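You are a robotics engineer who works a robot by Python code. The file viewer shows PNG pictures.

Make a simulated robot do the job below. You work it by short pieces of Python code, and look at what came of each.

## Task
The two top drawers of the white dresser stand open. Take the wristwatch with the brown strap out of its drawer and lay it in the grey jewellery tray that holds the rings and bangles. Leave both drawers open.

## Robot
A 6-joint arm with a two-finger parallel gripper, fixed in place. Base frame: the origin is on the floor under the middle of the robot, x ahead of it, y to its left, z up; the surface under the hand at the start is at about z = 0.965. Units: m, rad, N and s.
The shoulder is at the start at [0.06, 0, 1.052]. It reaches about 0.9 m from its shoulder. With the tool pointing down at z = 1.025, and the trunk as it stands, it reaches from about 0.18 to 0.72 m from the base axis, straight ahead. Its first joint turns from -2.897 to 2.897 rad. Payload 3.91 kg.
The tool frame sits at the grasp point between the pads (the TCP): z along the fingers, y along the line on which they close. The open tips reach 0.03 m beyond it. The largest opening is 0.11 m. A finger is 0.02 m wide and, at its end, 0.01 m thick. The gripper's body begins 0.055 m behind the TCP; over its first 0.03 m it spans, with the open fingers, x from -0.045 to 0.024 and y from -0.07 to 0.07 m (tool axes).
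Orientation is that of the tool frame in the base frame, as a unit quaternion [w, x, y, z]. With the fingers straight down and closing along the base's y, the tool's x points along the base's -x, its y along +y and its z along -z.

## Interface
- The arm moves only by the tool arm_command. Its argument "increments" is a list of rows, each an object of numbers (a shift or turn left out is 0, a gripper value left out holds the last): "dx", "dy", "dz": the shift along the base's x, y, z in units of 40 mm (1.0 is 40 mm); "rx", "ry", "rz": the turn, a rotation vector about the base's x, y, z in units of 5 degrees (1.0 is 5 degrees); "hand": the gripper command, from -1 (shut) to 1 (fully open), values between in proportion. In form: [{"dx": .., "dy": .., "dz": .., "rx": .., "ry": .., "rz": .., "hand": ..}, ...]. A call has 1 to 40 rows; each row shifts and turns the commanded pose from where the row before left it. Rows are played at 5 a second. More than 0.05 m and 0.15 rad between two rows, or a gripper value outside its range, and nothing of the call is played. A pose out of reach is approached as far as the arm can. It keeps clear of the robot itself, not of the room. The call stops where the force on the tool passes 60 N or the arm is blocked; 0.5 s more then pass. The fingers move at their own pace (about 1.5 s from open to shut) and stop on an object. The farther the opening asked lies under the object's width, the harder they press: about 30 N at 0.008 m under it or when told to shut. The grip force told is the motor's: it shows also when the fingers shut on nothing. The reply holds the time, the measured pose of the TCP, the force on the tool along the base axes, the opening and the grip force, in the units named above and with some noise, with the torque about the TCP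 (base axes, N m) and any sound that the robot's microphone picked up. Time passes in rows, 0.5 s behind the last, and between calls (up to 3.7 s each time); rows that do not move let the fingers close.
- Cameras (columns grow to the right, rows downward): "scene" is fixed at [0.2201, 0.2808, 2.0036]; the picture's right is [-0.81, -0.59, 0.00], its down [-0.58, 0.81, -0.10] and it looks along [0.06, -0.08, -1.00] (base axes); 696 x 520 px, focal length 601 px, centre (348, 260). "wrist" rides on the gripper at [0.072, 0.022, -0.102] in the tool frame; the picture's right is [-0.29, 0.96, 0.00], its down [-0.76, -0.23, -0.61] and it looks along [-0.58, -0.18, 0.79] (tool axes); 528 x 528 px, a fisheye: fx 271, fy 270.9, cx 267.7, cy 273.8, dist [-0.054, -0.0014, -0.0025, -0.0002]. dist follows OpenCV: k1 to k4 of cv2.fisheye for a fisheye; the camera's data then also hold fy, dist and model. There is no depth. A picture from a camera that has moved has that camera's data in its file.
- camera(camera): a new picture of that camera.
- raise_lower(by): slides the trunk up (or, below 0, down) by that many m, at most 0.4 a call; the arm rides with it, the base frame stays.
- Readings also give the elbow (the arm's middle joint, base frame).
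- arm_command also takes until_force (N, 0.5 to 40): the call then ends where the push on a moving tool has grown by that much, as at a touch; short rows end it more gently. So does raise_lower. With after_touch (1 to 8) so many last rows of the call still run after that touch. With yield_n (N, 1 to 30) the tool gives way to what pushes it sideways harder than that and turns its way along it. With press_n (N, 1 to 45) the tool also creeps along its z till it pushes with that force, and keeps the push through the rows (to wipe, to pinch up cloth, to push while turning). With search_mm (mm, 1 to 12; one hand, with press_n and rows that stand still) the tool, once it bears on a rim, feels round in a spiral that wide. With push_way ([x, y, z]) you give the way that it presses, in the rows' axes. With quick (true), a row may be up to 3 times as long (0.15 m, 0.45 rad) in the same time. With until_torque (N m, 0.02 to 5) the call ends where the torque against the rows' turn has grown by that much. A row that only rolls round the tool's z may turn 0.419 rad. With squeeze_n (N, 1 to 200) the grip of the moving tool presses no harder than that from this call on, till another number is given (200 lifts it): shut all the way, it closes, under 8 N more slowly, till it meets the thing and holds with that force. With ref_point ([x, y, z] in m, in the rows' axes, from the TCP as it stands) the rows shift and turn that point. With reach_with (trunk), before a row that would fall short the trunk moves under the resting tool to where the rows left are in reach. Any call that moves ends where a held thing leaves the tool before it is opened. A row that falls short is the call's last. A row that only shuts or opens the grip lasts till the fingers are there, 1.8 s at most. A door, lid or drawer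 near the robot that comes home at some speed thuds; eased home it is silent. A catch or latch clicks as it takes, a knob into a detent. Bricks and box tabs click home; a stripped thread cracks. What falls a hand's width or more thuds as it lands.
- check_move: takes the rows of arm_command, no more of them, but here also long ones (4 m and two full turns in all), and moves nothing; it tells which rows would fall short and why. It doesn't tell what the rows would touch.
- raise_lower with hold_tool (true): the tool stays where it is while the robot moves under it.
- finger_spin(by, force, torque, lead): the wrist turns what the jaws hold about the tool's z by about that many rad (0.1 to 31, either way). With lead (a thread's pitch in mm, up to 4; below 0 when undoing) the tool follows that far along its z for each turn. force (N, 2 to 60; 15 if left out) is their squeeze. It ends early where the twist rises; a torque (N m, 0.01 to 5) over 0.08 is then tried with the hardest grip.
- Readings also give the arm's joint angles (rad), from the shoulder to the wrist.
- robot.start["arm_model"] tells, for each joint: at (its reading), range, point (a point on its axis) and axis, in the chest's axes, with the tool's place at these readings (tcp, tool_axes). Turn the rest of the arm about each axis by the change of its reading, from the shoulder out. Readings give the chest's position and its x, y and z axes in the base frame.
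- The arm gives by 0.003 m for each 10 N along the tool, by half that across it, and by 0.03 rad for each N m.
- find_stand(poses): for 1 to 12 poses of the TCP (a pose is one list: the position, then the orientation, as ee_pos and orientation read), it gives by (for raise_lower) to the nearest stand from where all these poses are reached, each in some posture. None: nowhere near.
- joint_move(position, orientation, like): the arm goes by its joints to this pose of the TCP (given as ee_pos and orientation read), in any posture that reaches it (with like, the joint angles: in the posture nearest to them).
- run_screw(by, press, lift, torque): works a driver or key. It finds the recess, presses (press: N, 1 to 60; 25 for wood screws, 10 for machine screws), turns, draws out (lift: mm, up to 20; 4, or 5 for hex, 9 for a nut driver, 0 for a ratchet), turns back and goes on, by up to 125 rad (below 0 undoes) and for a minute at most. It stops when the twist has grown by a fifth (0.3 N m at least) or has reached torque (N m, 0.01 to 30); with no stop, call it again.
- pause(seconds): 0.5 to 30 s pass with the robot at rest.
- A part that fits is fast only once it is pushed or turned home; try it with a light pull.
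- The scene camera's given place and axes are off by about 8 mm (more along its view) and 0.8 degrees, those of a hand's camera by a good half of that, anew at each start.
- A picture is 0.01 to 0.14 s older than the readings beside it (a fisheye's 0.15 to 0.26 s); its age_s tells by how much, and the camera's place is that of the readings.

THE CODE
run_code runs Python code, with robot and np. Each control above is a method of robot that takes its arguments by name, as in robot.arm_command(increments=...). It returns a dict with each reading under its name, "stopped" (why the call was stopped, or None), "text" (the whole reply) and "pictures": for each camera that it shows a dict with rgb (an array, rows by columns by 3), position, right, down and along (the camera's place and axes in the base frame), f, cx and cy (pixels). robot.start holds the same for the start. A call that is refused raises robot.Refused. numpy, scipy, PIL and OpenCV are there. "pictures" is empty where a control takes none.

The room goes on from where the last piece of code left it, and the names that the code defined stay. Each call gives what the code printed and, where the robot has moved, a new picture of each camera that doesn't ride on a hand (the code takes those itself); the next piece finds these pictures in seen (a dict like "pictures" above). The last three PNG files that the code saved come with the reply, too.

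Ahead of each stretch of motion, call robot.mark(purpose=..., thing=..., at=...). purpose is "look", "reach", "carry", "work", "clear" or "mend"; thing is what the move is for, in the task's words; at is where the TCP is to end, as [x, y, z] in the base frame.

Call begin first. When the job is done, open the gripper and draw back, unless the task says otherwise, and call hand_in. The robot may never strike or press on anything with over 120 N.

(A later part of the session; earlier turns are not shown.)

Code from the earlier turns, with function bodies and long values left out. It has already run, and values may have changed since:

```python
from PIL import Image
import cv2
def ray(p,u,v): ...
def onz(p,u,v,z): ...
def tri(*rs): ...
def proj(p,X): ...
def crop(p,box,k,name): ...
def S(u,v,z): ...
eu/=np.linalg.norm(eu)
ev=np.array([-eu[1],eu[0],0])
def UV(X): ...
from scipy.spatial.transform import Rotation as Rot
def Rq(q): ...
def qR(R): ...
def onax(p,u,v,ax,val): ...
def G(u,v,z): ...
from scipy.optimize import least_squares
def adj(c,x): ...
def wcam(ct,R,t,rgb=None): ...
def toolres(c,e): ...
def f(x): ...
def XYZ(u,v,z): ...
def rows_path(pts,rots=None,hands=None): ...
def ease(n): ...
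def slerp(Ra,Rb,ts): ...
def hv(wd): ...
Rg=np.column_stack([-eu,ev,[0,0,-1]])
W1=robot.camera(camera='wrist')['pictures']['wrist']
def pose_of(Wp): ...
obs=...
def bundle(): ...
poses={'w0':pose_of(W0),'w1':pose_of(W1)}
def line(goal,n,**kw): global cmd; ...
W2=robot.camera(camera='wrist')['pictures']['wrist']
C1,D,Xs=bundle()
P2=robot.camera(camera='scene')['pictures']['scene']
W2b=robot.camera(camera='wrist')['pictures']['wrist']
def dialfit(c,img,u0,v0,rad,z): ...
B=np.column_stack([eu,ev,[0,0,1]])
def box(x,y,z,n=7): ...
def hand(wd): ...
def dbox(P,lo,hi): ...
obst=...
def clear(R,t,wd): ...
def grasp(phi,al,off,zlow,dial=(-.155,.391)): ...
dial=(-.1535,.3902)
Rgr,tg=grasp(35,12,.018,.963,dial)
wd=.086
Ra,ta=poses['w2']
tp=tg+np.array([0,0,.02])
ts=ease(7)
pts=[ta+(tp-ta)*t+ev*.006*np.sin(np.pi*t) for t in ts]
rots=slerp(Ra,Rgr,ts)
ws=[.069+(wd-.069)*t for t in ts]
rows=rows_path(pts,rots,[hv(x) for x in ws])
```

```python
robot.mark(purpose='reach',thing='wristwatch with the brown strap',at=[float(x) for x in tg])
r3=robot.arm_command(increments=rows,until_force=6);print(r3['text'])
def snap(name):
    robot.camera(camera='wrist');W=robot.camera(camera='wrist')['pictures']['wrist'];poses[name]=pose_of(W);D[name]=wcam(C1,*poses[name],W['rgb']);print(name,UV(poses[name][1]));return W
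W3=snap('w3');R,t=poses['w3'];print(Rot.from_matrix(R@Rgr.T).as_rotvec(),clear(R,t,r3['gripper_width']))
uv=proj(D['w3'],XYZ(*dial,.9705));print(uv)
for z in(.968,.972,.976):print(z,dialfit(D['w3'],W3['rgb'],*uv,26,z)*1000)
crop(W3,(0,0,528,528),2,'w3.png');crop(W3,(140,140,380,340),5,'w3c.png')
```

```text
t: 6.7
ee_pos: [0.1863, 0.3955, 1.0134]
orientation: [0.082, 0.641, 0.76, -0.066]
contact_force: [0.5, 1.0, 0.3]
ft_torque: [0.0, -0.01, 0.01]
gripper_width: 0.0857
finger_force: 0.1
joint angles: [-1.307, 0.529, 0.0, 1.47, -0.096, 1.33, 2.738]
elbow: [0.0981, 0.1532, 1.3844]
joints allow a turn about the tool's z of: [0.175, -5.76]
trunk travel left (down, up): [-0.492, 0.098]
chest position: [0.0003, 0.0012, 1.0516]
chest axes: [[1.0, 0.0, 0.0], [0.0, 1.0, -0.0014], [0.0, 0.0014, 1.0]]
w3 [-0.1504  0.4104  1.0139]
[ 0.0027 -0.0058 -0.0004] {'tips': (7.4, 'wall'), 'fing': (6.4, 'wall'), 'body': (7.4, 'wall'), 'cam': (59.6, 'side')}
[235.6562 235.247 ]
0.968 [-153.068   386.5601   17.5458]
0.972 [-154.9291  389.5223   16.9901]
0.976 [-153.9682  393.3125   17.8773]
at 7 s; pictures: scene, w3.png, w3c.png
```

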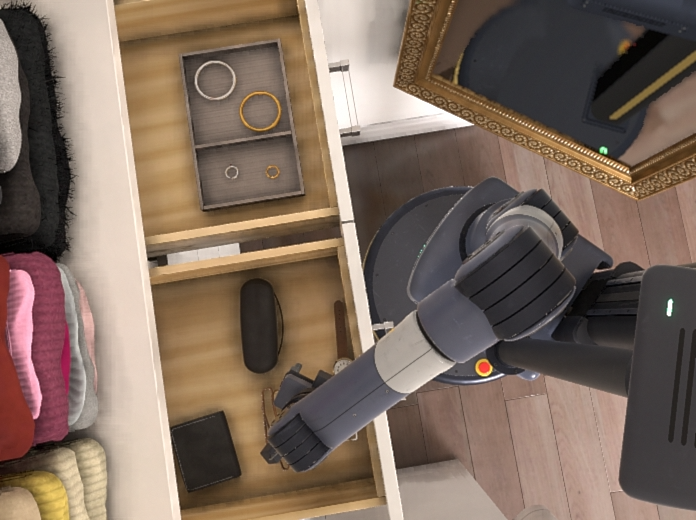

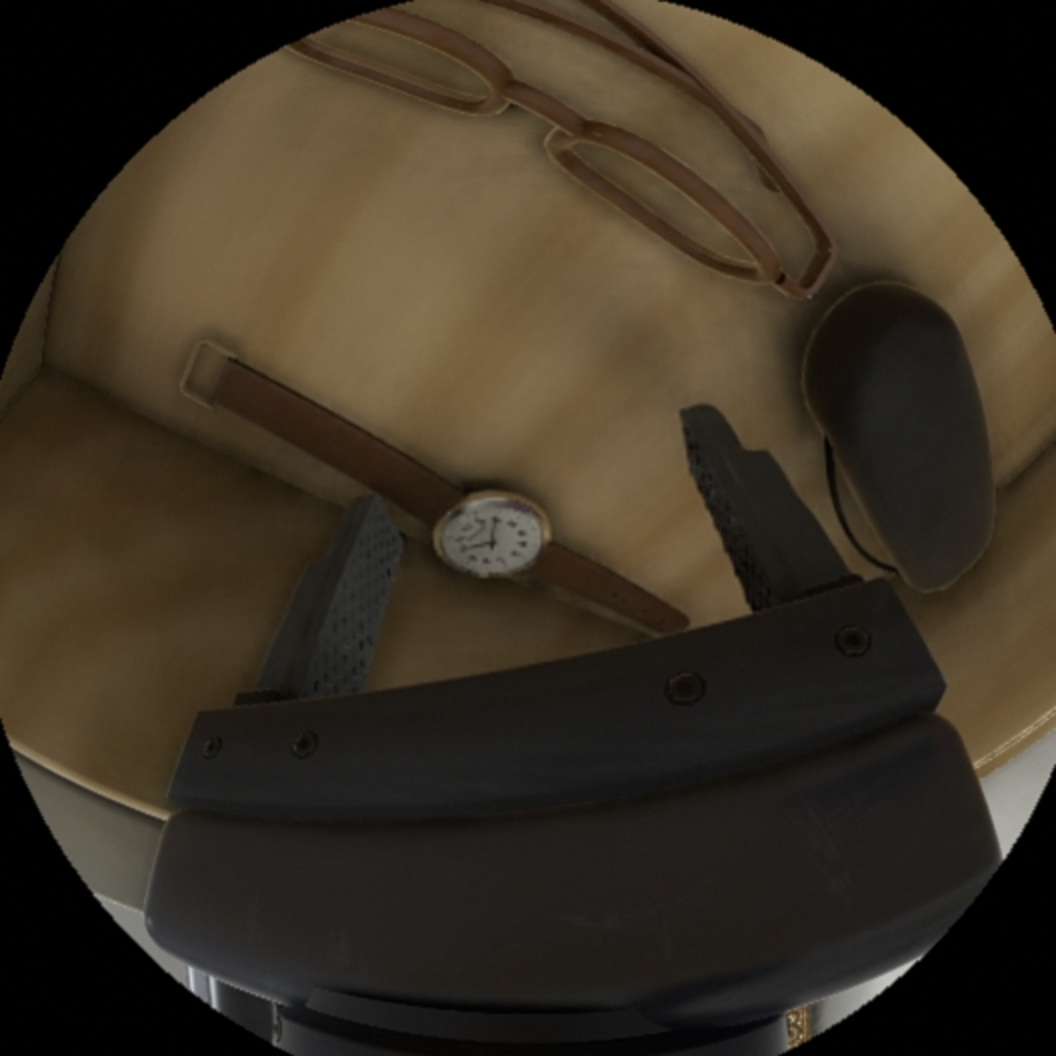

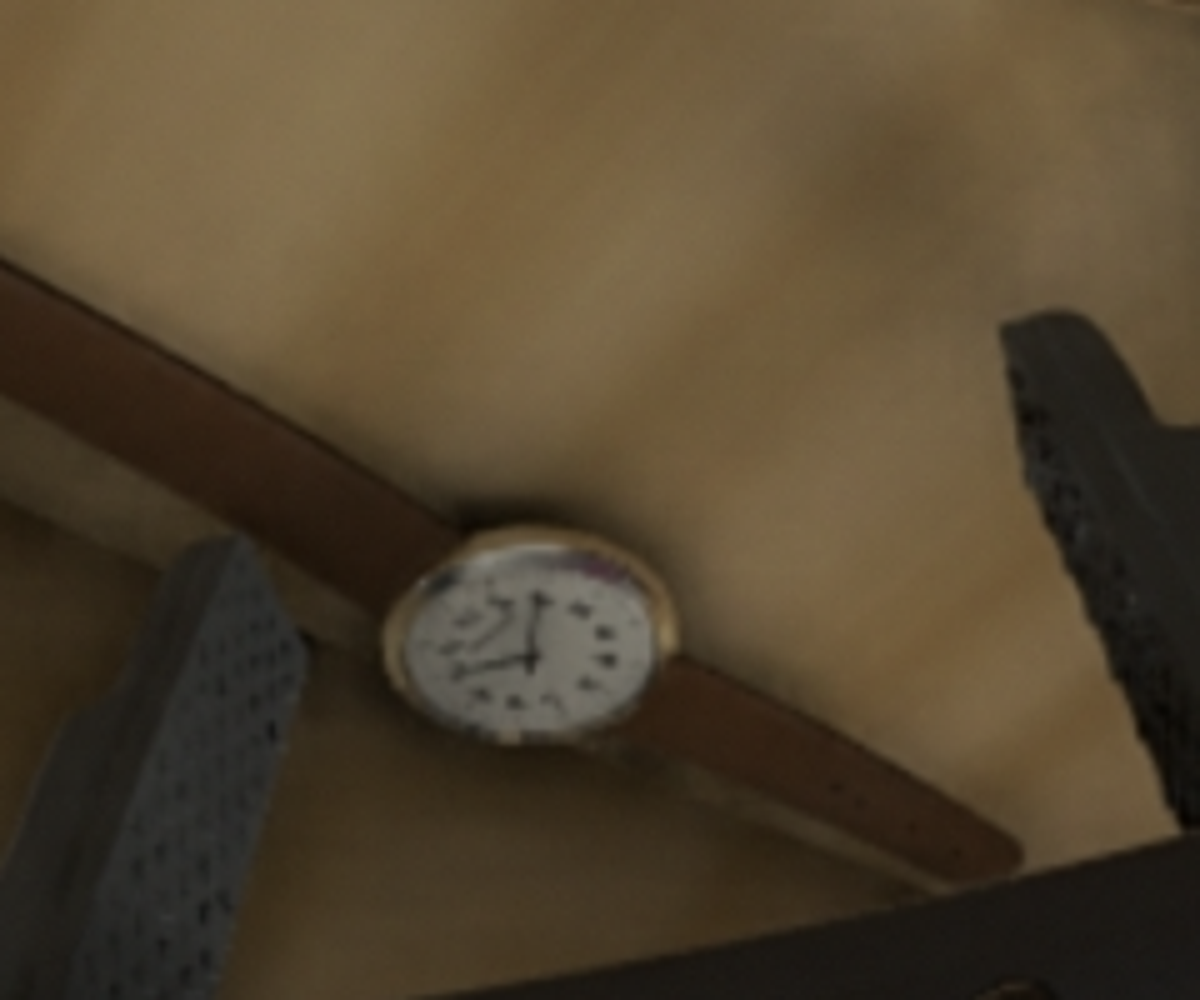

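```python
P3=seen['scene']
print(W2['age_s'],W3['age_s'],P2['age_s'],P3['age_s'])
obs['floorFL']['w3']=(45/2,363/2)
obs['dialN']={'w3':(140+532/5,140+648/5),'s':(250+570/6,270+597/6)}
obs['tipN']={'w3':(140+1017/5,140+875/5),'s':(250+528/6,270+181/6)}
C1,D,Xs=bundle()
for n,(u,v),z in [('dial',(532,648),.971),('caseR',(680,640),.967),('caseL',(382,650),.967),('case near bottom',(540,522),.962),('floor edge',(0,497),.962),('floor edge',(900,885),.962),('floor edge',(330,645),.962)]:
    print(n,UV(onz(D['w3'],140+u/5-.5,140+v/5-.5,z)))
print('end',UV(onz(D['w3'],221/2-.5,381/2-.5,.966)))
crop(P3,(250,270,410,470),6,'a.png')
im=Image.fromarray(np.clip(W3['rgb'].astype(float)*2.2,0,255).astype('uint8'));im.crop((70,150,360,340)).resize((290*5,190*5),Image.BICUBIC).save('b.png')
print(np.abs(P3['rgb'][295:375,330:355].astype(float)-P2['rgb'][295:375,330:355]).mean())
```

```text
0.235 0.229 0.03 0.024
[-0.0006  0.0006  0.0052 -0.0015 -0.0061 -0.0044  0.0224  0.0456  0.0249
 -0.0623 -0.0013  0.0045 -0.0166 -0.0035  0.0043  0.0037] rms 0.8176150462825418 3.733463917032509
dial [-0.1737  0.4098  0.9704] [0.0006 0.0006 0.0019]
tip [-0.0578  0.4142  0.965 ] [0.0008 0.0009 0.002 ]
end [-0.2771  0.4048  0.9661] [0.0009 0.0008 0.0026]
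wal1 [-0.1661  0.5785  0.9741] [0.0012 0.0008 0.0025]
wal2 [-0.2721  0.5639  0.9743] [0.0012 0.002  0.0041]
floorFL [-0.3104  0.3504  0.9664] [0.0011 0.0007 0.0013]
boxFL [-0.3106  0.3491  1.0751] [0.0015 0.0008 0.0019]
gapout [0.0936 0.3205 1.1072] [0.0018 0.0017 0.0029]
gapin [0.094  0.3396 1.1061] [0.0018 0.0016 0.0028]
sideA [0.0624 0.3447 1.0813] [0.0034 0.0021 0.0047]
ring1 [0.2314 0.5102 0.9702] [0.0032 0.0022 0.0046]
dialN [-0.1306  0.3689  0.9704] [0.0005 0.0012 0.0013]
tipN [-0.014   0.3633  0.9654] [0.0007 0.0014 0.0013]
dial [-0.1311  0.3694  0.971 ]
caseR [-0.1123  0.3789  0.967 ]
caseL [-0.1458  0.3536  0.967 ]
case near bottom [-0.1388  0.3823  0.962 ]
floor edge [-0.2036  0.3453  0.962 ]
floor edge [-0.0278  0.3453  0.962 ]
floor edge [-0.1501  0.3452  0.962 ]
end [-0.2353  0.376   0.966 ]
1.68
at 7 s; pictures: a.png, b.png
```

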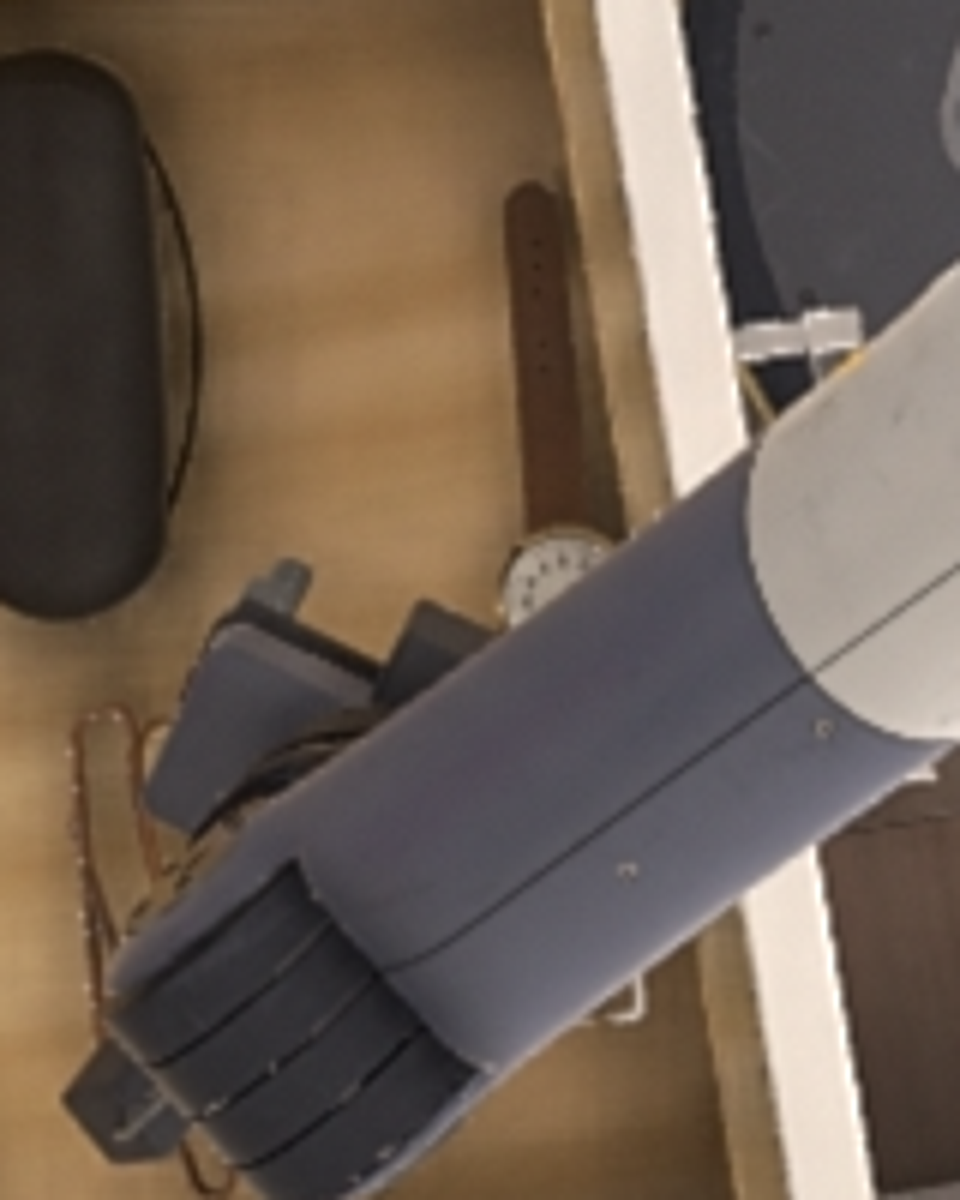

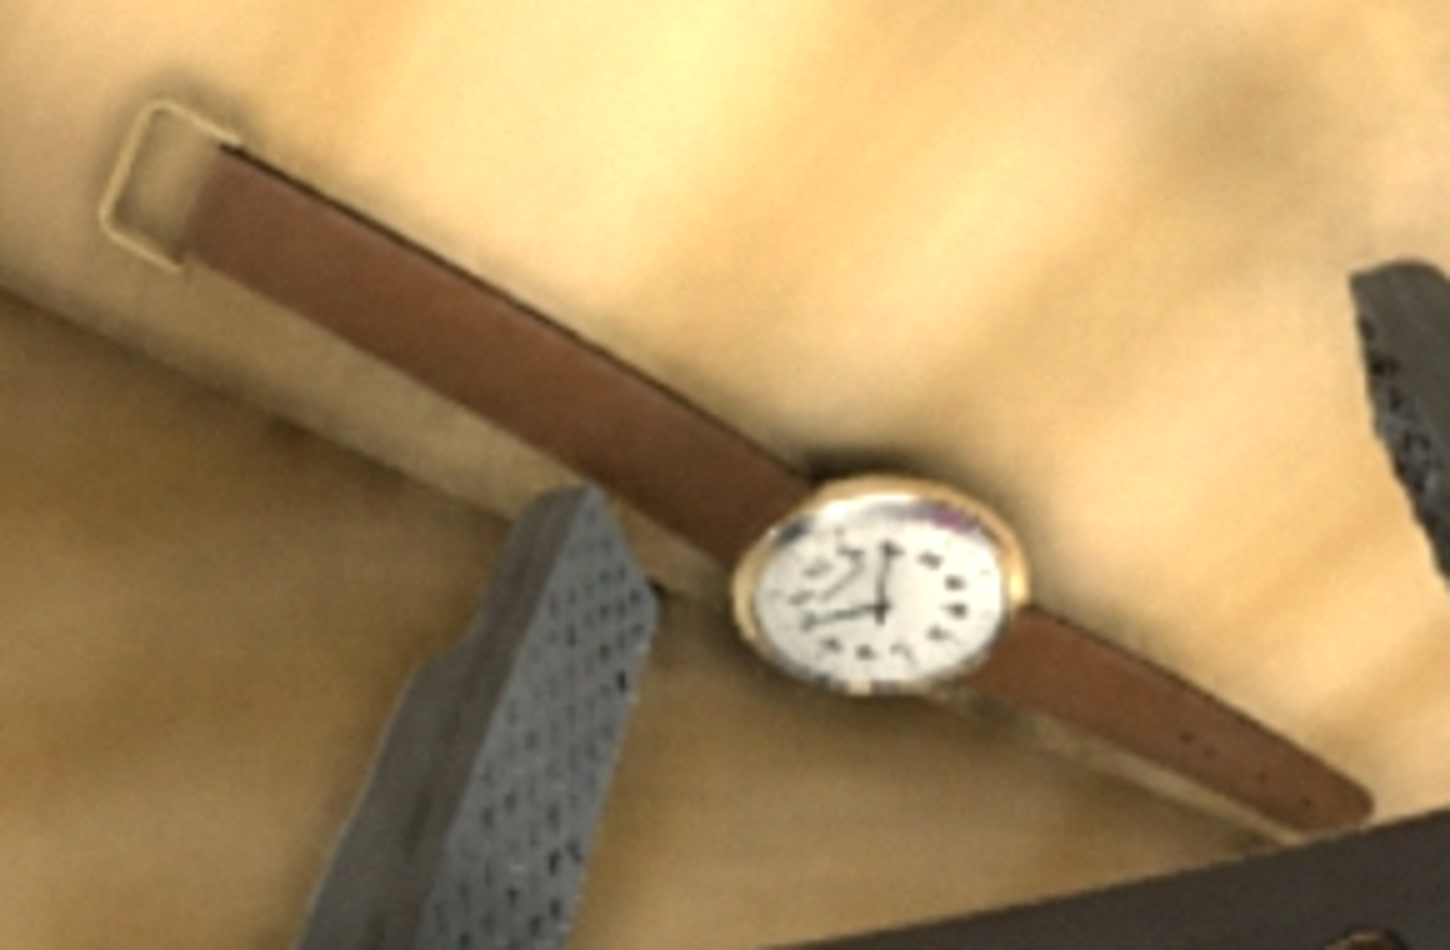

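```python
obst['wall']=((-.35,.3,.9),(.55,.3497,1.079))
xh=Rgr[:,0].copy();xh[2]=0;xh/=np.linalg.norm(xh)
Rd=Rot.from_rotvec(xh*np.radians(1.3)).as_matrix()@Rgr
print(UV(Rd[:,1]))
def tcp_for(corner,R,wd): return corner-R@np.array([.01,-wd/2,.03])
Ra,ta=poses['w3'];print('corner now',UV(ta+Ra@np.array([.01,-.043,.03])))
tA=tcp_for(XYZ(-.1295,.3725,.978),Rd,.086)
ts=ease(5);ptsA=[ta+(tA-ta)*t for t in ts];rotsA=slerp(Ra,Rd,ts)
for R,t in zip(rotsA,ptsA):print(UV(t),clear(R,t,.086))
rowsA=rows_path(ptsA,rotsA)
c0=XYZ(-.1295,.3725,.972);c1=XYZ(-.149,.418,.972)
ts=np.linspace(0,1,9);wsB=[.086-.036*t for t in ts];ptsB=[tcp_for(c0+(c1-c0)*t,Rd,x) for t,x in zip(ts,wsB)]
for t,x in zip(ptsB,wsB):print(UV(t),clear(Rd,t,x))
rowsB=rows_path(ptsB,None,[hv(x) for x in wsB])
print(robot.check_move(increments=rowsA+[{'dz':-.2}]+rowsB)['text'])
```

```text
[ 0.5734  0.8189 -0.0227]
corner now [-0.1779  0.3774  0.9822]
[-0.1504  0.4104  1.0139] {'tips': (8.2, 'wall'), 'fing': (7.3, 'wall'), 'body': (8.4, 'wall'), 'cam': (59.6, 'side')}
[-0.1453  0.4099  1.0134] {'tips': (7.7, 'wall'), 'fing': (6.9, 'wall'), 'body': (8.1, 'wall'), 'cam': (64.6, 'side')}
[-0.1332  0.4089  1.012 ] {'tips': (6.6, 'wall'), 'fing': (3.0, 'gcase2'), 'body': (7.4, 'wall'), 'cam': (74.3, 'glasses')}
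[-0.1187  0.4077  1.0104] {'tips': (3.3, 'gcase2'), 'fing': (-0.8, 'gcase2'), 'body': (6.6, 'wall'), 'cam': (72.2, 'glasses')}
[-0.1066  0.4067  1.009 ] {'tips': (4.0, 'wall'), 'fing': (-0.0, 'gcase2'), 'body': (6.0, 'wall'), 'cam': (70.5, 'glasses')}
[-0.1015  0.4063  1.0084] {'tips': (3.5, 'wall'), 'fing': (0.4, 'gcase2'), 'body': (5.7, 'wall'), 'cam': (69.8, 'glasses')}
[-0.1015  0.4063  1.0024] {'tips': (3.5, 'wall'), 'fing': (-0.6, 'gcase2'), 'body': (5.7, 'wall'), 'cam': (63.8, 'glasses')}
[-0.1053  0.4101  1.0025] {'tips': (2.8, 'gcase2'), 'fing': (-2.1, 'gcase2'), 'body': (9.6, 'wall'), 'cam': (63.8, 'glasses')}
[-0.109   0.414   1.0025] {'tips': (0.8, 'gcase2'), 'fing': (-4.1, 'gcase2'), 'body': (13.4, 'wall'), 'cam': (63.9, 'glasses')}
[-0.1127  0.4178  1.0026] {'tips': (-1.2, 'gcase2'), 'fing': (-5.6, 'gcase2'), 'body': (17.2, 'wall'), 'cam': (63.9, 'glasses')}
[-0.1164  0.4216  1.0026] {'tips': (-2.1, 'gcase2'), 'fing': (-5.7, 'gcase2'), 'body': (21.1, 'wall'), 'cam': (64.1, 'glasses')}
[-0.1202  0.4255  1.0027] {'tips': (-1.2, 'gcase2'), 'fing': (-4.3, 'gcase2'), 'body': (24.9, 'wall'), 'cam': (64.3, 'glasses')}
[-0.1239  0.4293  1.0027] {'tips': (-0.2, 'gcase2'), 'fing': (-4.0, 'gcase2'), 'body': (28.8, 'wall'), 'cam': (64.4, 'glasses')}
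[-0.1276  0.4332  1.0028] {'tips': (0.7, 'gcase2'), 'fing': (-2.4, 'gcase2'), 'body': (32.6, 'wall'), 'cam': (64.6, 'glasses')}
[-0.1314  0.437   1.0028] {'tips': (2.1, 'gcase2'), 'fing': (0.1, 'gcase2'), 'body': (36.5, 'wall'), 'cam': (63.9, 'top')}
every row is in reach
at 7 s; pictures: scene
```

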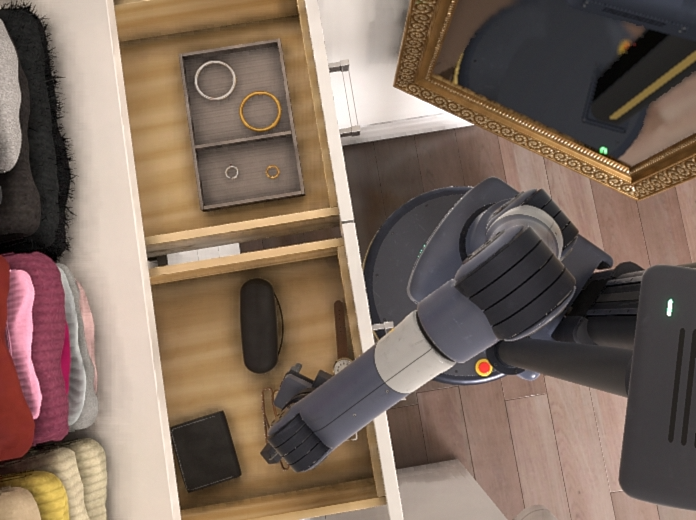

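```python
for (u,v) in [(828,450),(840,520),(890,570),(805,380),(850,490)]: print([UV(onz(D['w3'],u/2-.5,v/2-.5,z)) for z in(.975,.985)])
poly=np.array([UV(onz(D['s'],250+u/6-.5,270+v/6-.5,.982))[:2] for u,v in [(0,600),(60,620),(120,597),(160,535),(190,460),(203,350),(190,240),(150,140),(100,70),(0,55)]]);print(poly)
obst.pop('gcase');obst.pop('gcase2')
def gclear(R,t,wd):
    Q=(np.vstack(list(hand(wd).values()))@R.T+t)@B;Q=Q[Q[:,2]<1.012]
    return round(min(-cv2.pointPolygonTest((poly*1000).astype('float32'),(float(q[0]*1000),float(q[1]*1000)),True) for q in Q),1)
Rd0,_=grasp(35,15,0,0)
Rd=Rot.from_rotvec(xh*np.radians(1.3)).as_matrix()@Rd0
wA=.082
tA=tcp_for(XYZ(-.1305,.373,.978),Rd,wA)
ts=ease(5);ptsA=[ta+(tA-ta)*t for t in ts];rotsA=slerp(Ra,Rd,ts)
for R,t in zip(rotsA,ptsA):print(UV(t),clear(R,t,wA),gclear(R,t,wA))
rowsA=rows_path(ptsA,rotsA,[hv(wA)]*6)
c0=XYZ(-.1305,.373,.972);c1=XYZ(-.150,.418,.972)
ts=np.linspace(0,1,9);wsB=[wA-.036*t for t in ts];ptsB=[tcp_for(c0+(c1-c0)*t,Rd,x) for t,x in zip(ts,wsB)]
for t,x in zip(ptsB,wsB):print(UV(t),clear(Rd,t,x),gclear(Rd,t,x))
rowsB=rows_path(ptsB,None,[hv(x) for x in wsB])
print(robot.check_move(increments=rowsA+[{'dz':-.2}]+rowsB)['text'])
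```

```text
[array([-0.0699,  0.4704,  0.975 ]), array([-0.0818,  0.4712,  0.985 ])]
[array([-0.032 ,  0.4566,  0.975 ]), array([-0.047 ,  0.4586,  0.985 ])]
[array([0.0304, 0.46  , 0.975 ]), array([0.0101, 0.4617, 0.985 ])]
[array([-0.1008,  0.4791,  0.975 ]), array([-0.11  ,  0.4792,  0.985 ])]
[array([-0.044 ,  0.4675,  0.975 ]), array([-0.058 ,  0.4686,  0.985 ])]
[[-0.1057  0.524 ]
 [-0.1136  0.5085]
 [-0.11    0.4914]
 [-0.095   0.4781]
 [-0.076   0.4671]
 [-0.0467  0.4592]
 [-0.0162  0.4584]
 [ 0.013   0.4654]
 [ 0.0344  0.4764]
 [ 0.0429  0.5034]]
[-0.1504  0.4104  1.0139] {'tips': (9.9, 'wall'), 'fing': (9.0, 'wall'), 'body': (8.4, 'wall'), 'cam': (59.6, 'side')} 32.1
[-0.1457  0.4099  1.0134] {'tips': (9.3, 'wall'), 'fing': (8.5, 'wall'), 'body': (8.3, 'wall'), 'cam': (63.8, 'side')} 29.0
[-0.1344  0.4089  1.0121] {'tips': (7.8, 'wall'), 'fing': (7.4, 'wall'), 'body': (8.0, 'wall'), 'cam': (72.2, 'glasses')} 23.4
[-0.121   0.4076  1.0105] {'tips': (6.1, 'wall'), 'fing': (6.2, 'wall'), 'body': (7.7, 'wall'), 'cam': (68.4, 'glasses')} 17.4
[-0.1097  0.4065  1.0092] {'tips': (4.7, 'wall'), 'fing': (5.1, 'wall'), 'body': (7.4, 'wall'), 'cam': (65.2, 'glasses')} 12.5
[-0.105   0.4061  1.0086] {'tips': (4.1, 'wall'), 'fing': (4.7, 'wall'), 'body': (7.3, 'wall'), 'cam': (63.8, 'glasses')} 10.5
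[-0.105   0.4061  1.0026] {'tips': (4.1, 'wall'), 'fing': (4.7, 'wall'), 'body': (7.3, 'wall'), 'cam': (57.8, 'glasses')} 10.2
[-0.1088  0.4099  1.0027] {'tips': (9.8, 'wall'), 'fing': (10.3, 'wall'), 'body': (11.1, 'wall'), 'cam': (57.9, 'glasses')} 11.1
[-0.1125  0.4136  1.0027] {'tips': (15.4, 'wall'), 'fing': (15.9, 'wall'), 'body': (14.9, 'wall'), 'cam': (57.9, 'glasses')} 11.9
[-0.1162  0.4174  1.0028] {'tips': (21.0, 'wall'), 'fing': (21.6, 'wall'), 'body': (18.7, 'wall'), 'cam': (58.1, 'glasses')} 12.8
[-0.1199  0.4212  1.0028] {'tips': (26.6, 'wall'), 'fing': (27.2, 'wall'), 'body': (22.4, 'wall'), 'cam': (58.2, 'glasses')} 13.8
[-0.1237  0.425   1.0029] {'tips': (27.7, 'glasses'), 'fing': (26.7, 'glasses'), 'body': (26.2, 'wall'), 'cam': (58.4, 'glasses')} 15.1
[-0.1274  0.4288  1.0029] {'tips': (22.5, 'glasses'), 'fing': (21.7, 'glasses'), 'body': (30.0, 'wall'), 'cam': (58.5, 'glasses')} 16.3
[-0.1311  0.4326  1.003 ] {'tips': (17.3, 'glasses'), 'fing': (16.7, 'glasses'), 'body': (33.8, 'wall'), 'cam': (58.7, 'glasses')} 17.7
[-0.1348  0.4363  1.003 ] {'tips': (12.1, 'glasses'), 'fing': (11.7, 'glasses'), 'body': (37.6, 'wall'), 'cam': (58.9, 'glasses')} 18.9
every row is in reach
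at 7 s; pictures: scene
```

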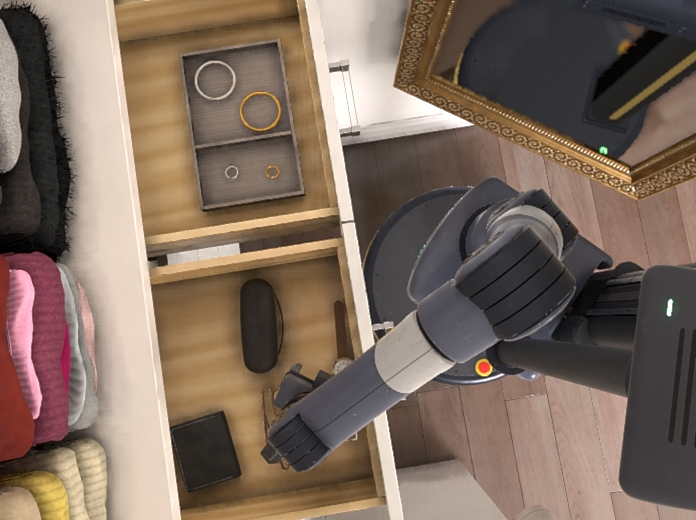

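```python
robot.mark(purpose='mend',thing='wristwatch with the brown strap',at=[float(x) for x in ptsB[0]])
r4=robot.arm_command(increments=rowsA+[{'dz':-.0015/.04}]*7,until_force=2.5);print(r4['text'])
W4=snap('w4');R,t=poses['w4'];g=r4['gripper_width']
print(Rot.from_matrix(R@Rd.T).as_rotvec(),clear(R,t,g),'corner',UV(t+R@np.array([.01,-g/2,.03])),'far',UV(t+R@np.array([.01,g/2+.008,.03])))
def bright(W,box,k,name,gain=1.8):
    Image.fromarray(np.clip(W['rgb'].astype(float)*gain,0,255).astype('uint8')).crop(box).resize(((box[2]-box[0])*k,(box[3]-box[1])*k),Image.BICUBIC).save(name)
bright(W4,(0,0,528,528),2,'a.png');bright(W4,(110,180,260,330),6,'b.png')
```

```text
t: 9.8
ee_pos: [0.2171, 0.3595, 1.0053]
orientation: [0.089, 0.638, 0.76, -0.092]
contact_force: [-0.6, -0.7, 0.9]
ft_torque: [-0.02, 0.03, -0.04]
gripper_width: 0.0818
finger_force: 0.2
joint angles: [-1.215, 0.513, 0.0, 1.531, -0.11, 1.335, 2.651]
elbow: [0.1111, 0.1437, 1.3865]
joints allow a turn about the tool's z of: [0.349, -5.585]
trunk travel left (down, up): [-0.492, 0.098]
chest position: [0.0003, 0.0011, 1.0516]
chest axes: [[1.0, 0.0, 0.0], [0.0, 1.0, -0.0013], [0.0, 0.0013, 1.0]]
stopped in row 9: the force on the tool changed by as much as was asked; the commanded pose now lies on the row's line, as far along as the tool got
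w4 [-0.1027  0.408   1.0057]
[ 0.0047  0.003  -0.0025] {'tips': (6.2, 'wall'), 'fing': (6.8, 'wall'), 'body': (9.2, 'wall'), 'cam': (61.4, 'glasses')} corner [-0.1283  0.3751  0.9752] far [-0.0767  0.4485  0.973 ]
at 10 s; pictures: scene, a.png, b.png
```

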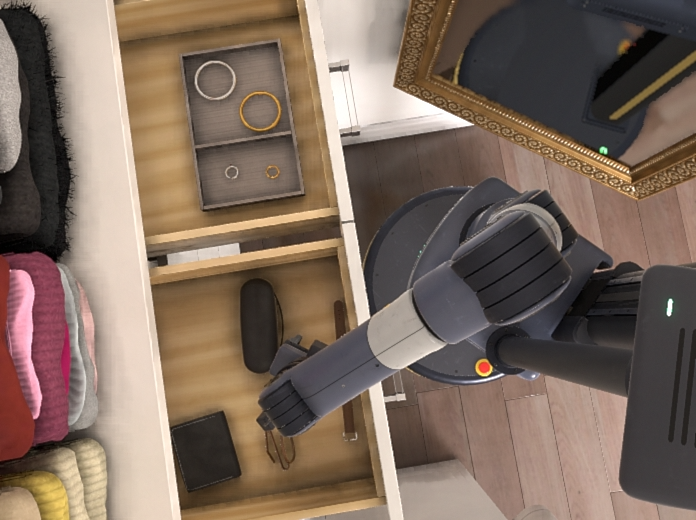

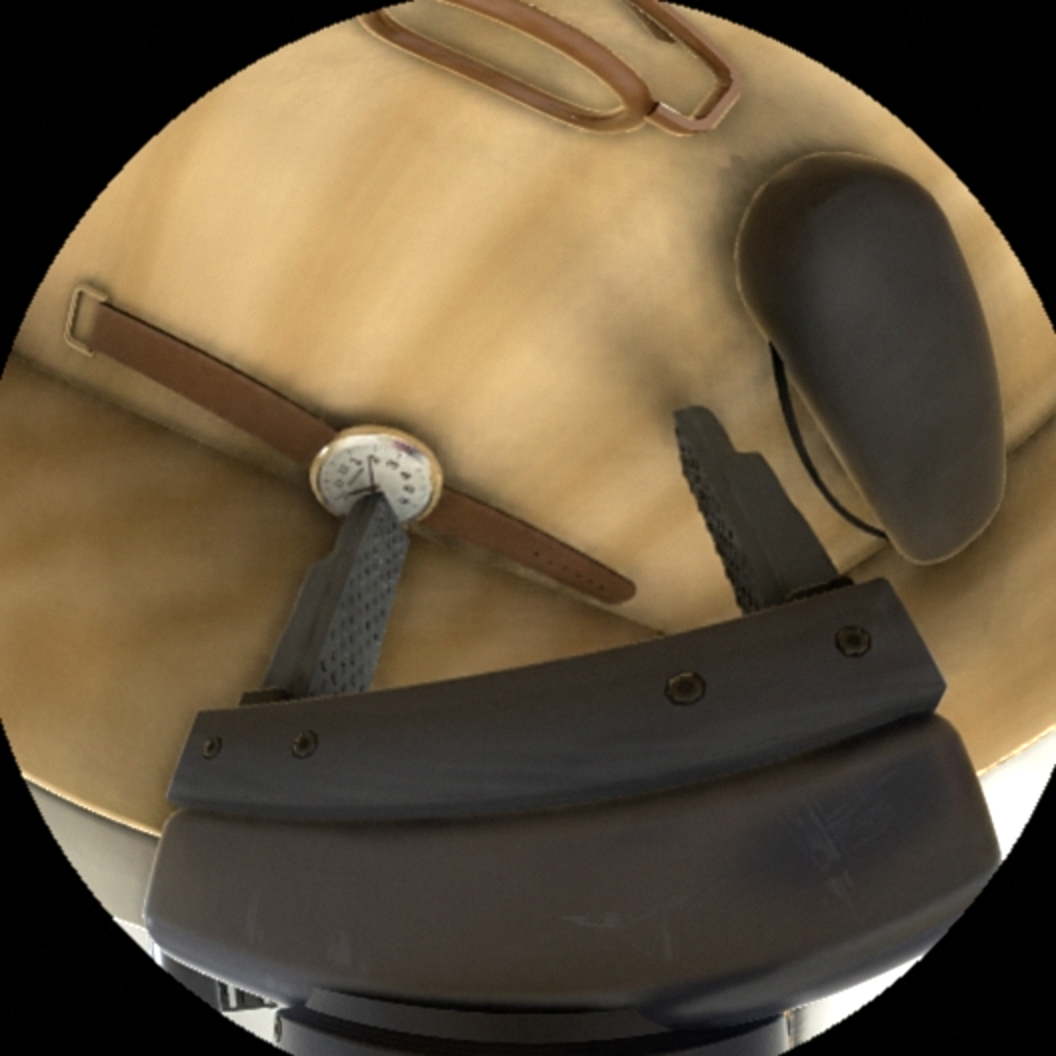

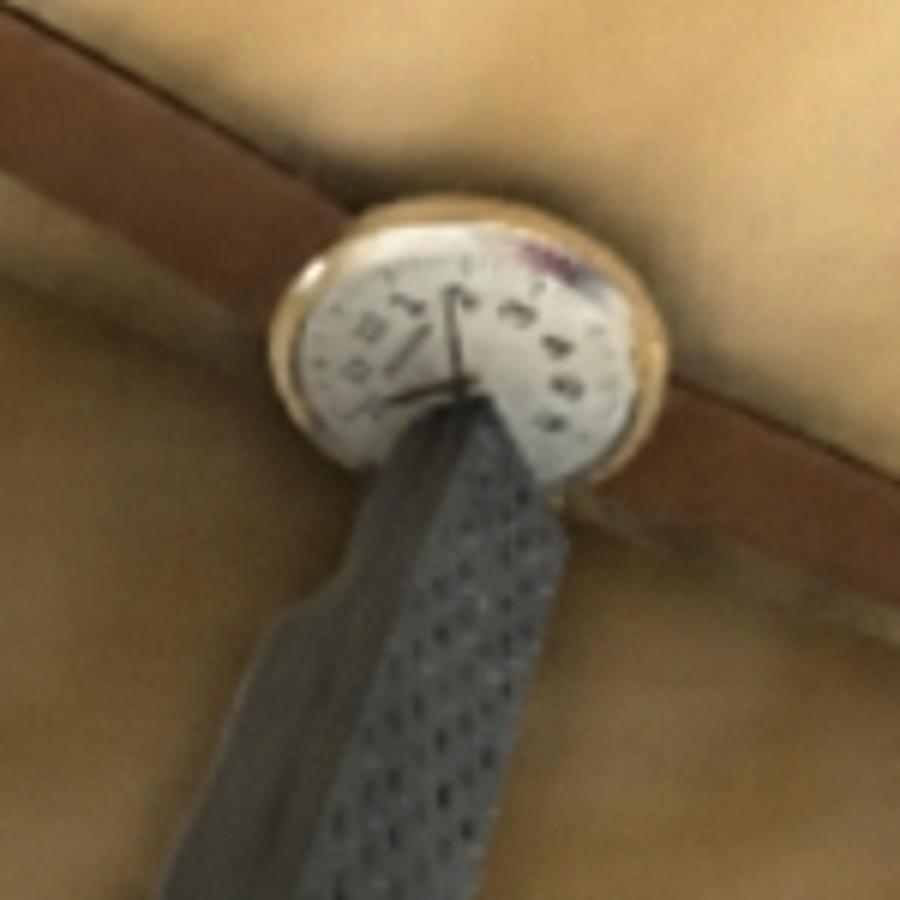

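```python
robot.mark(purpose='mend',thing='wristwatch with the brown strap',at=[float(x) for x in ptsB[-1]+[0,0,.003]])
r5=robot.arm_command(increments=[{},{}]+rowsB[:3],press_n=4,push_way=[0,0,-1]);print(r5['text'])
W5=snap('w5');R,t=poses['w5'];g=r5['gripper_width']
print(Rot.from_matrix(R@Rd.T).as_rotvec(),clear(R,t,g),'corner',UV(t+R@np.array([.01,-g/2,.03])),'far',UV(t+R@np.array([.01,g/2+.008,.03])))
bright(W5,(0,0,528,528),2,'a.png',1.5)
```

```text
t: 11.3
ee_pos: [0.217, 0.3742, 1.0061]
orientation: [0.09, 0.638, 0.759, -0.094]
contact_force: [-0.6, -1.8, 4.0]
ft_torque: [-0.05, 0.17, 0.01]
gripper_width: 0.0685
finger_force: 0.4
joint angles: [-1.227, 0.548, 0.0, 1.475, -0.106, 1.358, 2.658]
elbow: [0.1161, 0.1553, 1.376]
joints allow a turn about the tool's z of: [0.349, -5.585]
trunk travel left (down, up): [-0.492, 0.098]
chest position: [0.0003, 0.001, 1.0516]
chest axes: [[1.0, 0.0, 0.0], [0.0, 1.0, -0.0012], [0.0, 0.0012, 1.0]]
w5 [-0.1142  0.4194  1.0061]
[ 0.0009  0.0041 -0.0013] {'tips': (22.9, 'wall'), 'fing': (23.6, 'wall'), 'body': (20.8, 'wall'), 'cam': (61.5, 'glasses')} corner [-0.1359  0.3918  0.9755] far [-0.092   0.4544  0.9734]
at 11 s; pictures: scene, a.png
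```

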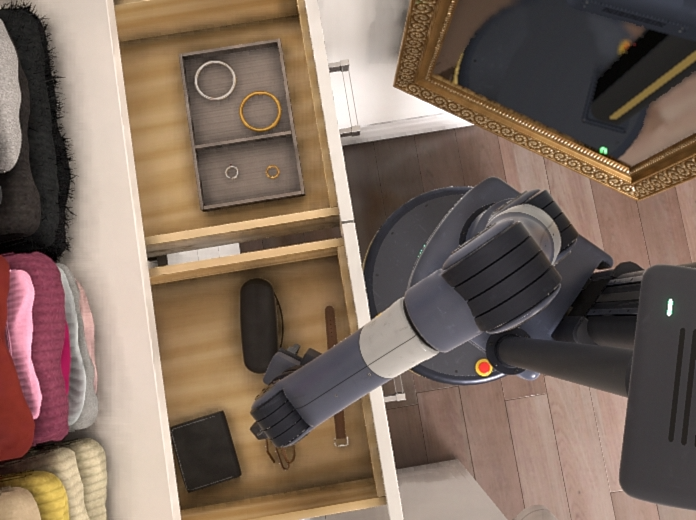

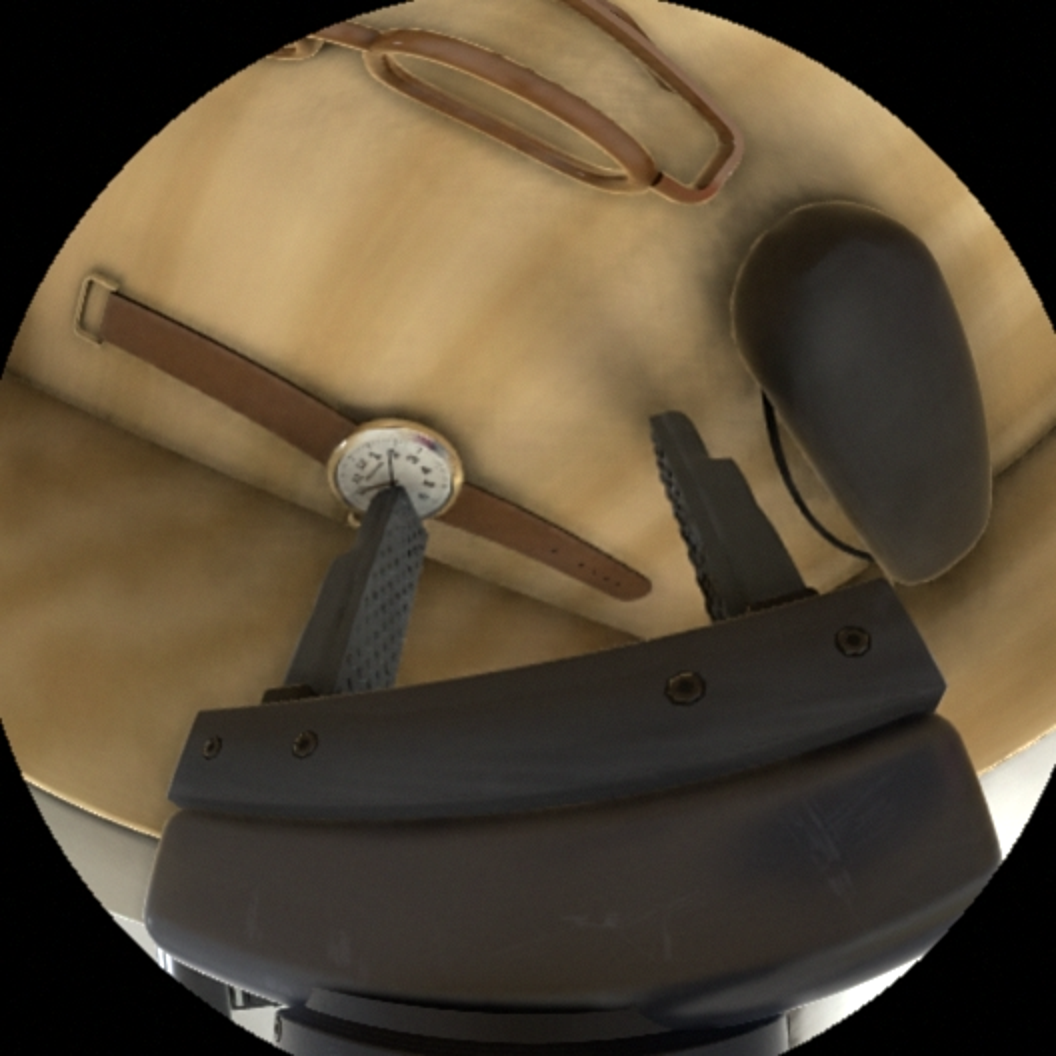

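```python
r6=robot.arm_command(increments=rowsB[3:],press_n=4,push_way=[0,0,-1]);print(r6['text'])
W6=snap('w6');R,t=poses['w6'];g=r6['gripper_width']
print(Rot.from_matrix(R@Rd.T).as_rotvec(),clear(R,t,g),'corner',UV(t+R@np.array([.01,-g/2,.03])),'far',UV(t+R@np.array([.01,g/2+.008,.03])))
bright(W6,(0,0,528,528),2,'a.png',1.5);bright(W6,(140,170,290,320),6,'b.png',1.5)
```

```text
t: 12.8
ee_pos: [0.2172, 0.4015, 1.0058]
orientation: [0.094, 0.635, 0.761, -0.097]
contact_force: [0.5, -1.7, 2.9]
ft_torque: [-0.02, 0.1, 0.03]
gripper_width: 0.0463
finger_force: 0.1
joint angles: [-1.246, 0.611, 0.0, 1.375, -0.105, 1.403, 2.667]
elbow: [0.1219, 0.176, 1.3667]
joints allow a turn about the tool's z of: [0.349, -5.585]
trunk travel left (down, up): [-0.492, 0.098]
chest position: [0.0003, 0.001, 1.0517]
chest axes: [[1.0, 0.0, 0.0], [0.0, 1.0, -0.0013], [0.0, 0.0013, 1.0]]
w6 [-0.1323  0.438   1.0048]
[-0.0074  0.0029  0.0052] {'tips': (13.1, 'glasses'), 'fing': (13.0, 'glasses'), 'body': (39.6, 'wall'), 'cam': (59.4, 'top')} corner [-0.1473  0.4193  0.9739] far [-0.1164  0.4639  0.9724]
at 13 s; pictures: scene, a.png, b.png
```

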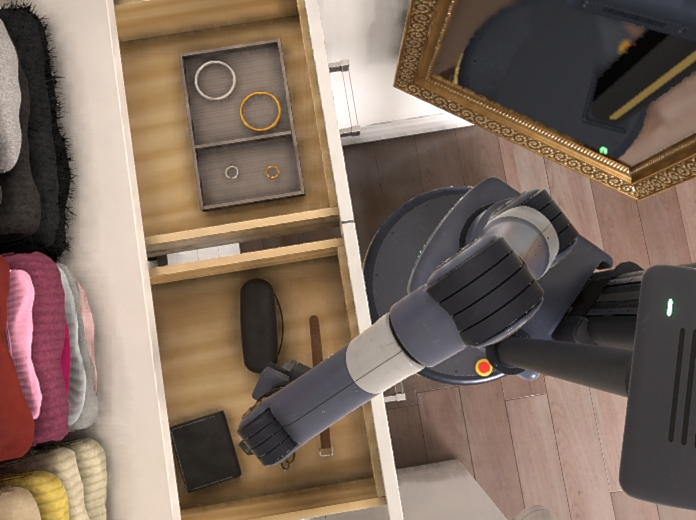

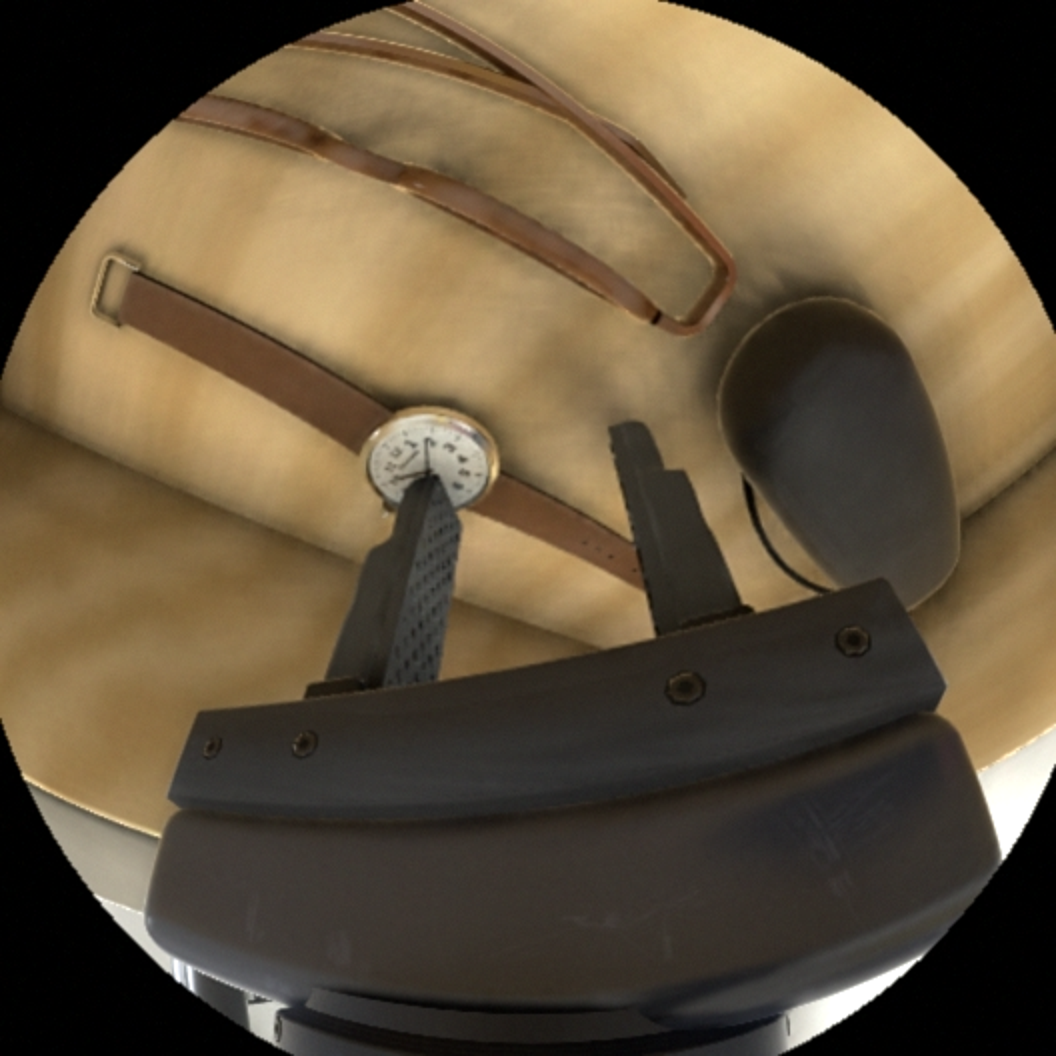

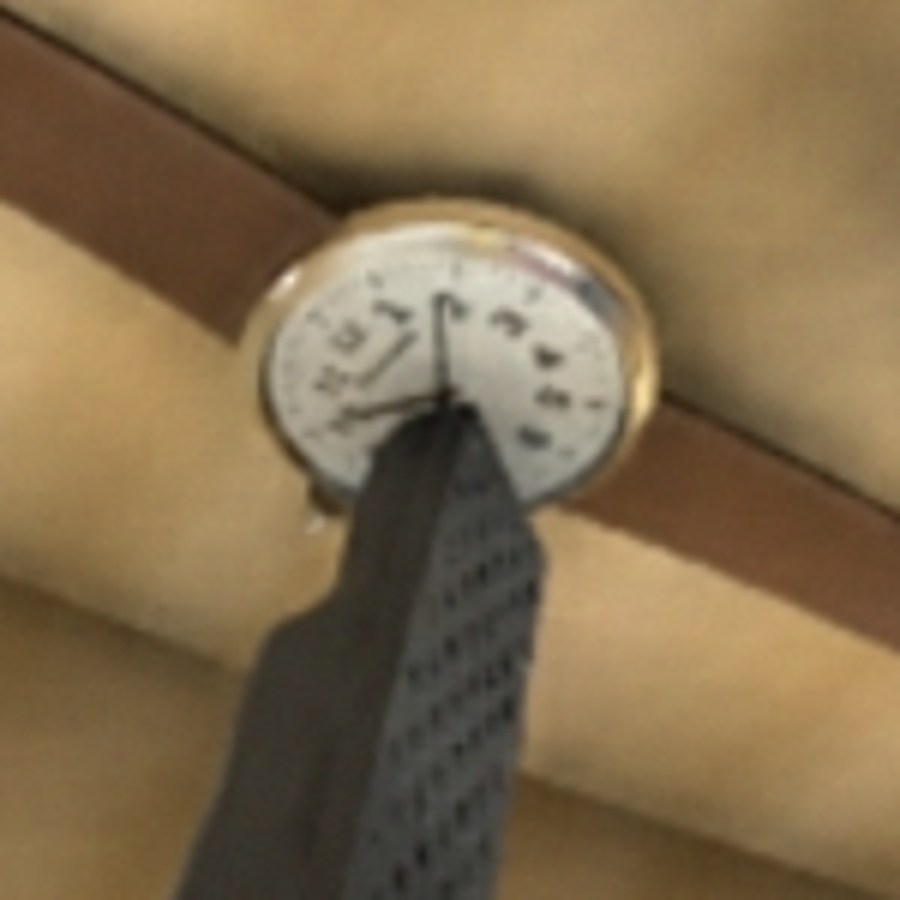

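```python
dl=UV(onz(D['w6'],140+447/6-.5,170+385/6-.5,.973));en=UV(onz(D['w6'],127/2-.5,298/2-.5,.967));print(dl,en)
P6=seen['scene'];print(UV(onz(D['s'],313.5,314.7,.966)),UV(onz(D['s'],325.7,448.5,.966)))
Ra,ta=poses['w6']
Rf,tf=grasp(3,0,0,.9665,(dl[0],dl[1]))
tp=tf+[0,0,.014]
ts=ease(8)
c1_=ta+[0,0,.018];c2_=tp+[0,0,.012]
pts=[(1-t)**3*ta+3*t*(1-t)**2*c1_+3*t*t*(1-t)*c2_+t**3*tp for t in ts]
sr=[t*t*(3-2*t) for t in ts]
rots=slerp(Ra,Rf,sr);ws=[.046+(.064-.046)*t for t in sr]
ok=True
for R,t,x in zip(rots,pts,ws):
    c=clear(R,t,x);low=(hand(x)['tips']@R.T+t)[:,2].min();print(UV(t),c,gclear(R,t,x),round(low,4));ok&=min(v[0] for v in c.values())>5
rows=rows_path(pts,rots,[hv(x) for x in ws])
if ok:
    robot.mark(purpose='reach',thing='wristwatch with the brown strap',at=[float(x) for x in tf])
    r7=robot.arm_command(increments=rows);print(r7['text'])
    W7=snap('w7');R,t=poses['w7'];print(Rot.from_matrix(R@Rf.T).as_rotvec(),clear(R,t,.064))
    bright(W7,(0,0,528,528),2,'a.png',1.4);bright(W7,(180,160,360,310),6,'b.png',1.4)
```

```text
[-0.1499  0.4181  0.973 ] [-0.2513  0.4228  0.967 ]
[-0.0327  0.4073  0.966 ] [-0.2539  0.42    0.966 ]
[-0.1323  0.438   1.0048] {'tips': (13.1, 'glasses'), 'fing': (13.0, 'glasses'), 'body': (39.6, 'wall'), 'cam': (59.4, 'top')} 16.0 0.9724
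[-0.1324  0.4379  1.007 ] {'tips': (13.5, 'glasses'), 'fing': (13.6, 'glasses'), 'body': (39.4, 'wall'), 'cam': (59.8, 'top')} 16.2 0.9746
[-0.1335  0.4367  1.0119] {'tips': (13.5, 'glasses'), 'fing': (13.9, 'glasses'), 'body': (37.0, 'wall'), 'cam': (64.4, 'top')} 17.0 0.9794
[-0.1365  0.4333  1.0166] {'tips': (10.3, 'glasses'), 'fing': (13.8, 'glasses'), 'body': (30.9, 'wall'), 'cam': (67.3, 'side')} 23.8 0.984
[-0.1411  0.4281  1.0189] {'tips': (8.5, 'glasses'), 'fing': (14.5, 'glasses'), 'body': (22.8, 'wall'), 'cam': (62.7, 'side')} 29.0 0.9867
[-0.1458  0.4228  1.0182] {'tips': (10.7, 'glasses'), 'fing': (15.6, 'glasses'), 'body': (16.4, 'wall'), 'cam': (59.6, 'side')} 35.3 0.9868
[-0.1488  0.4194  1.0152] {'tips': (12.6, 'glasses'), 'fing': (14.8, 'glasses'), 'body': (13.2, 'wall'), 'cam': (58.9, 'side')} 40.2 0.9848
[-0.1498  0.4182  1.012 ] {'tips': (13.3, 'glasses'), 'fing': (13.0, 'glasses'), 'body': (12.3, 'wall'), 'cam': (58.6, 'side')} 38.3 0.9819
[-0.1499  0.4181  1.0105] {'tips': (13.4, 'glasses'), 'fing': (12.0, 'glasses'), 'body': (12.2, 'wall'), 'cam': (58.5, 'side')} 38.4 0.9805
Traceback (most recent call last):
  File "code23", line 18, in <module>
    r7=robot.arm_command(increments=rows);print(r7['text'])
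Refused: row 4 steps farther than a row can; nothing moved
at 13 s; pictures: scene
```

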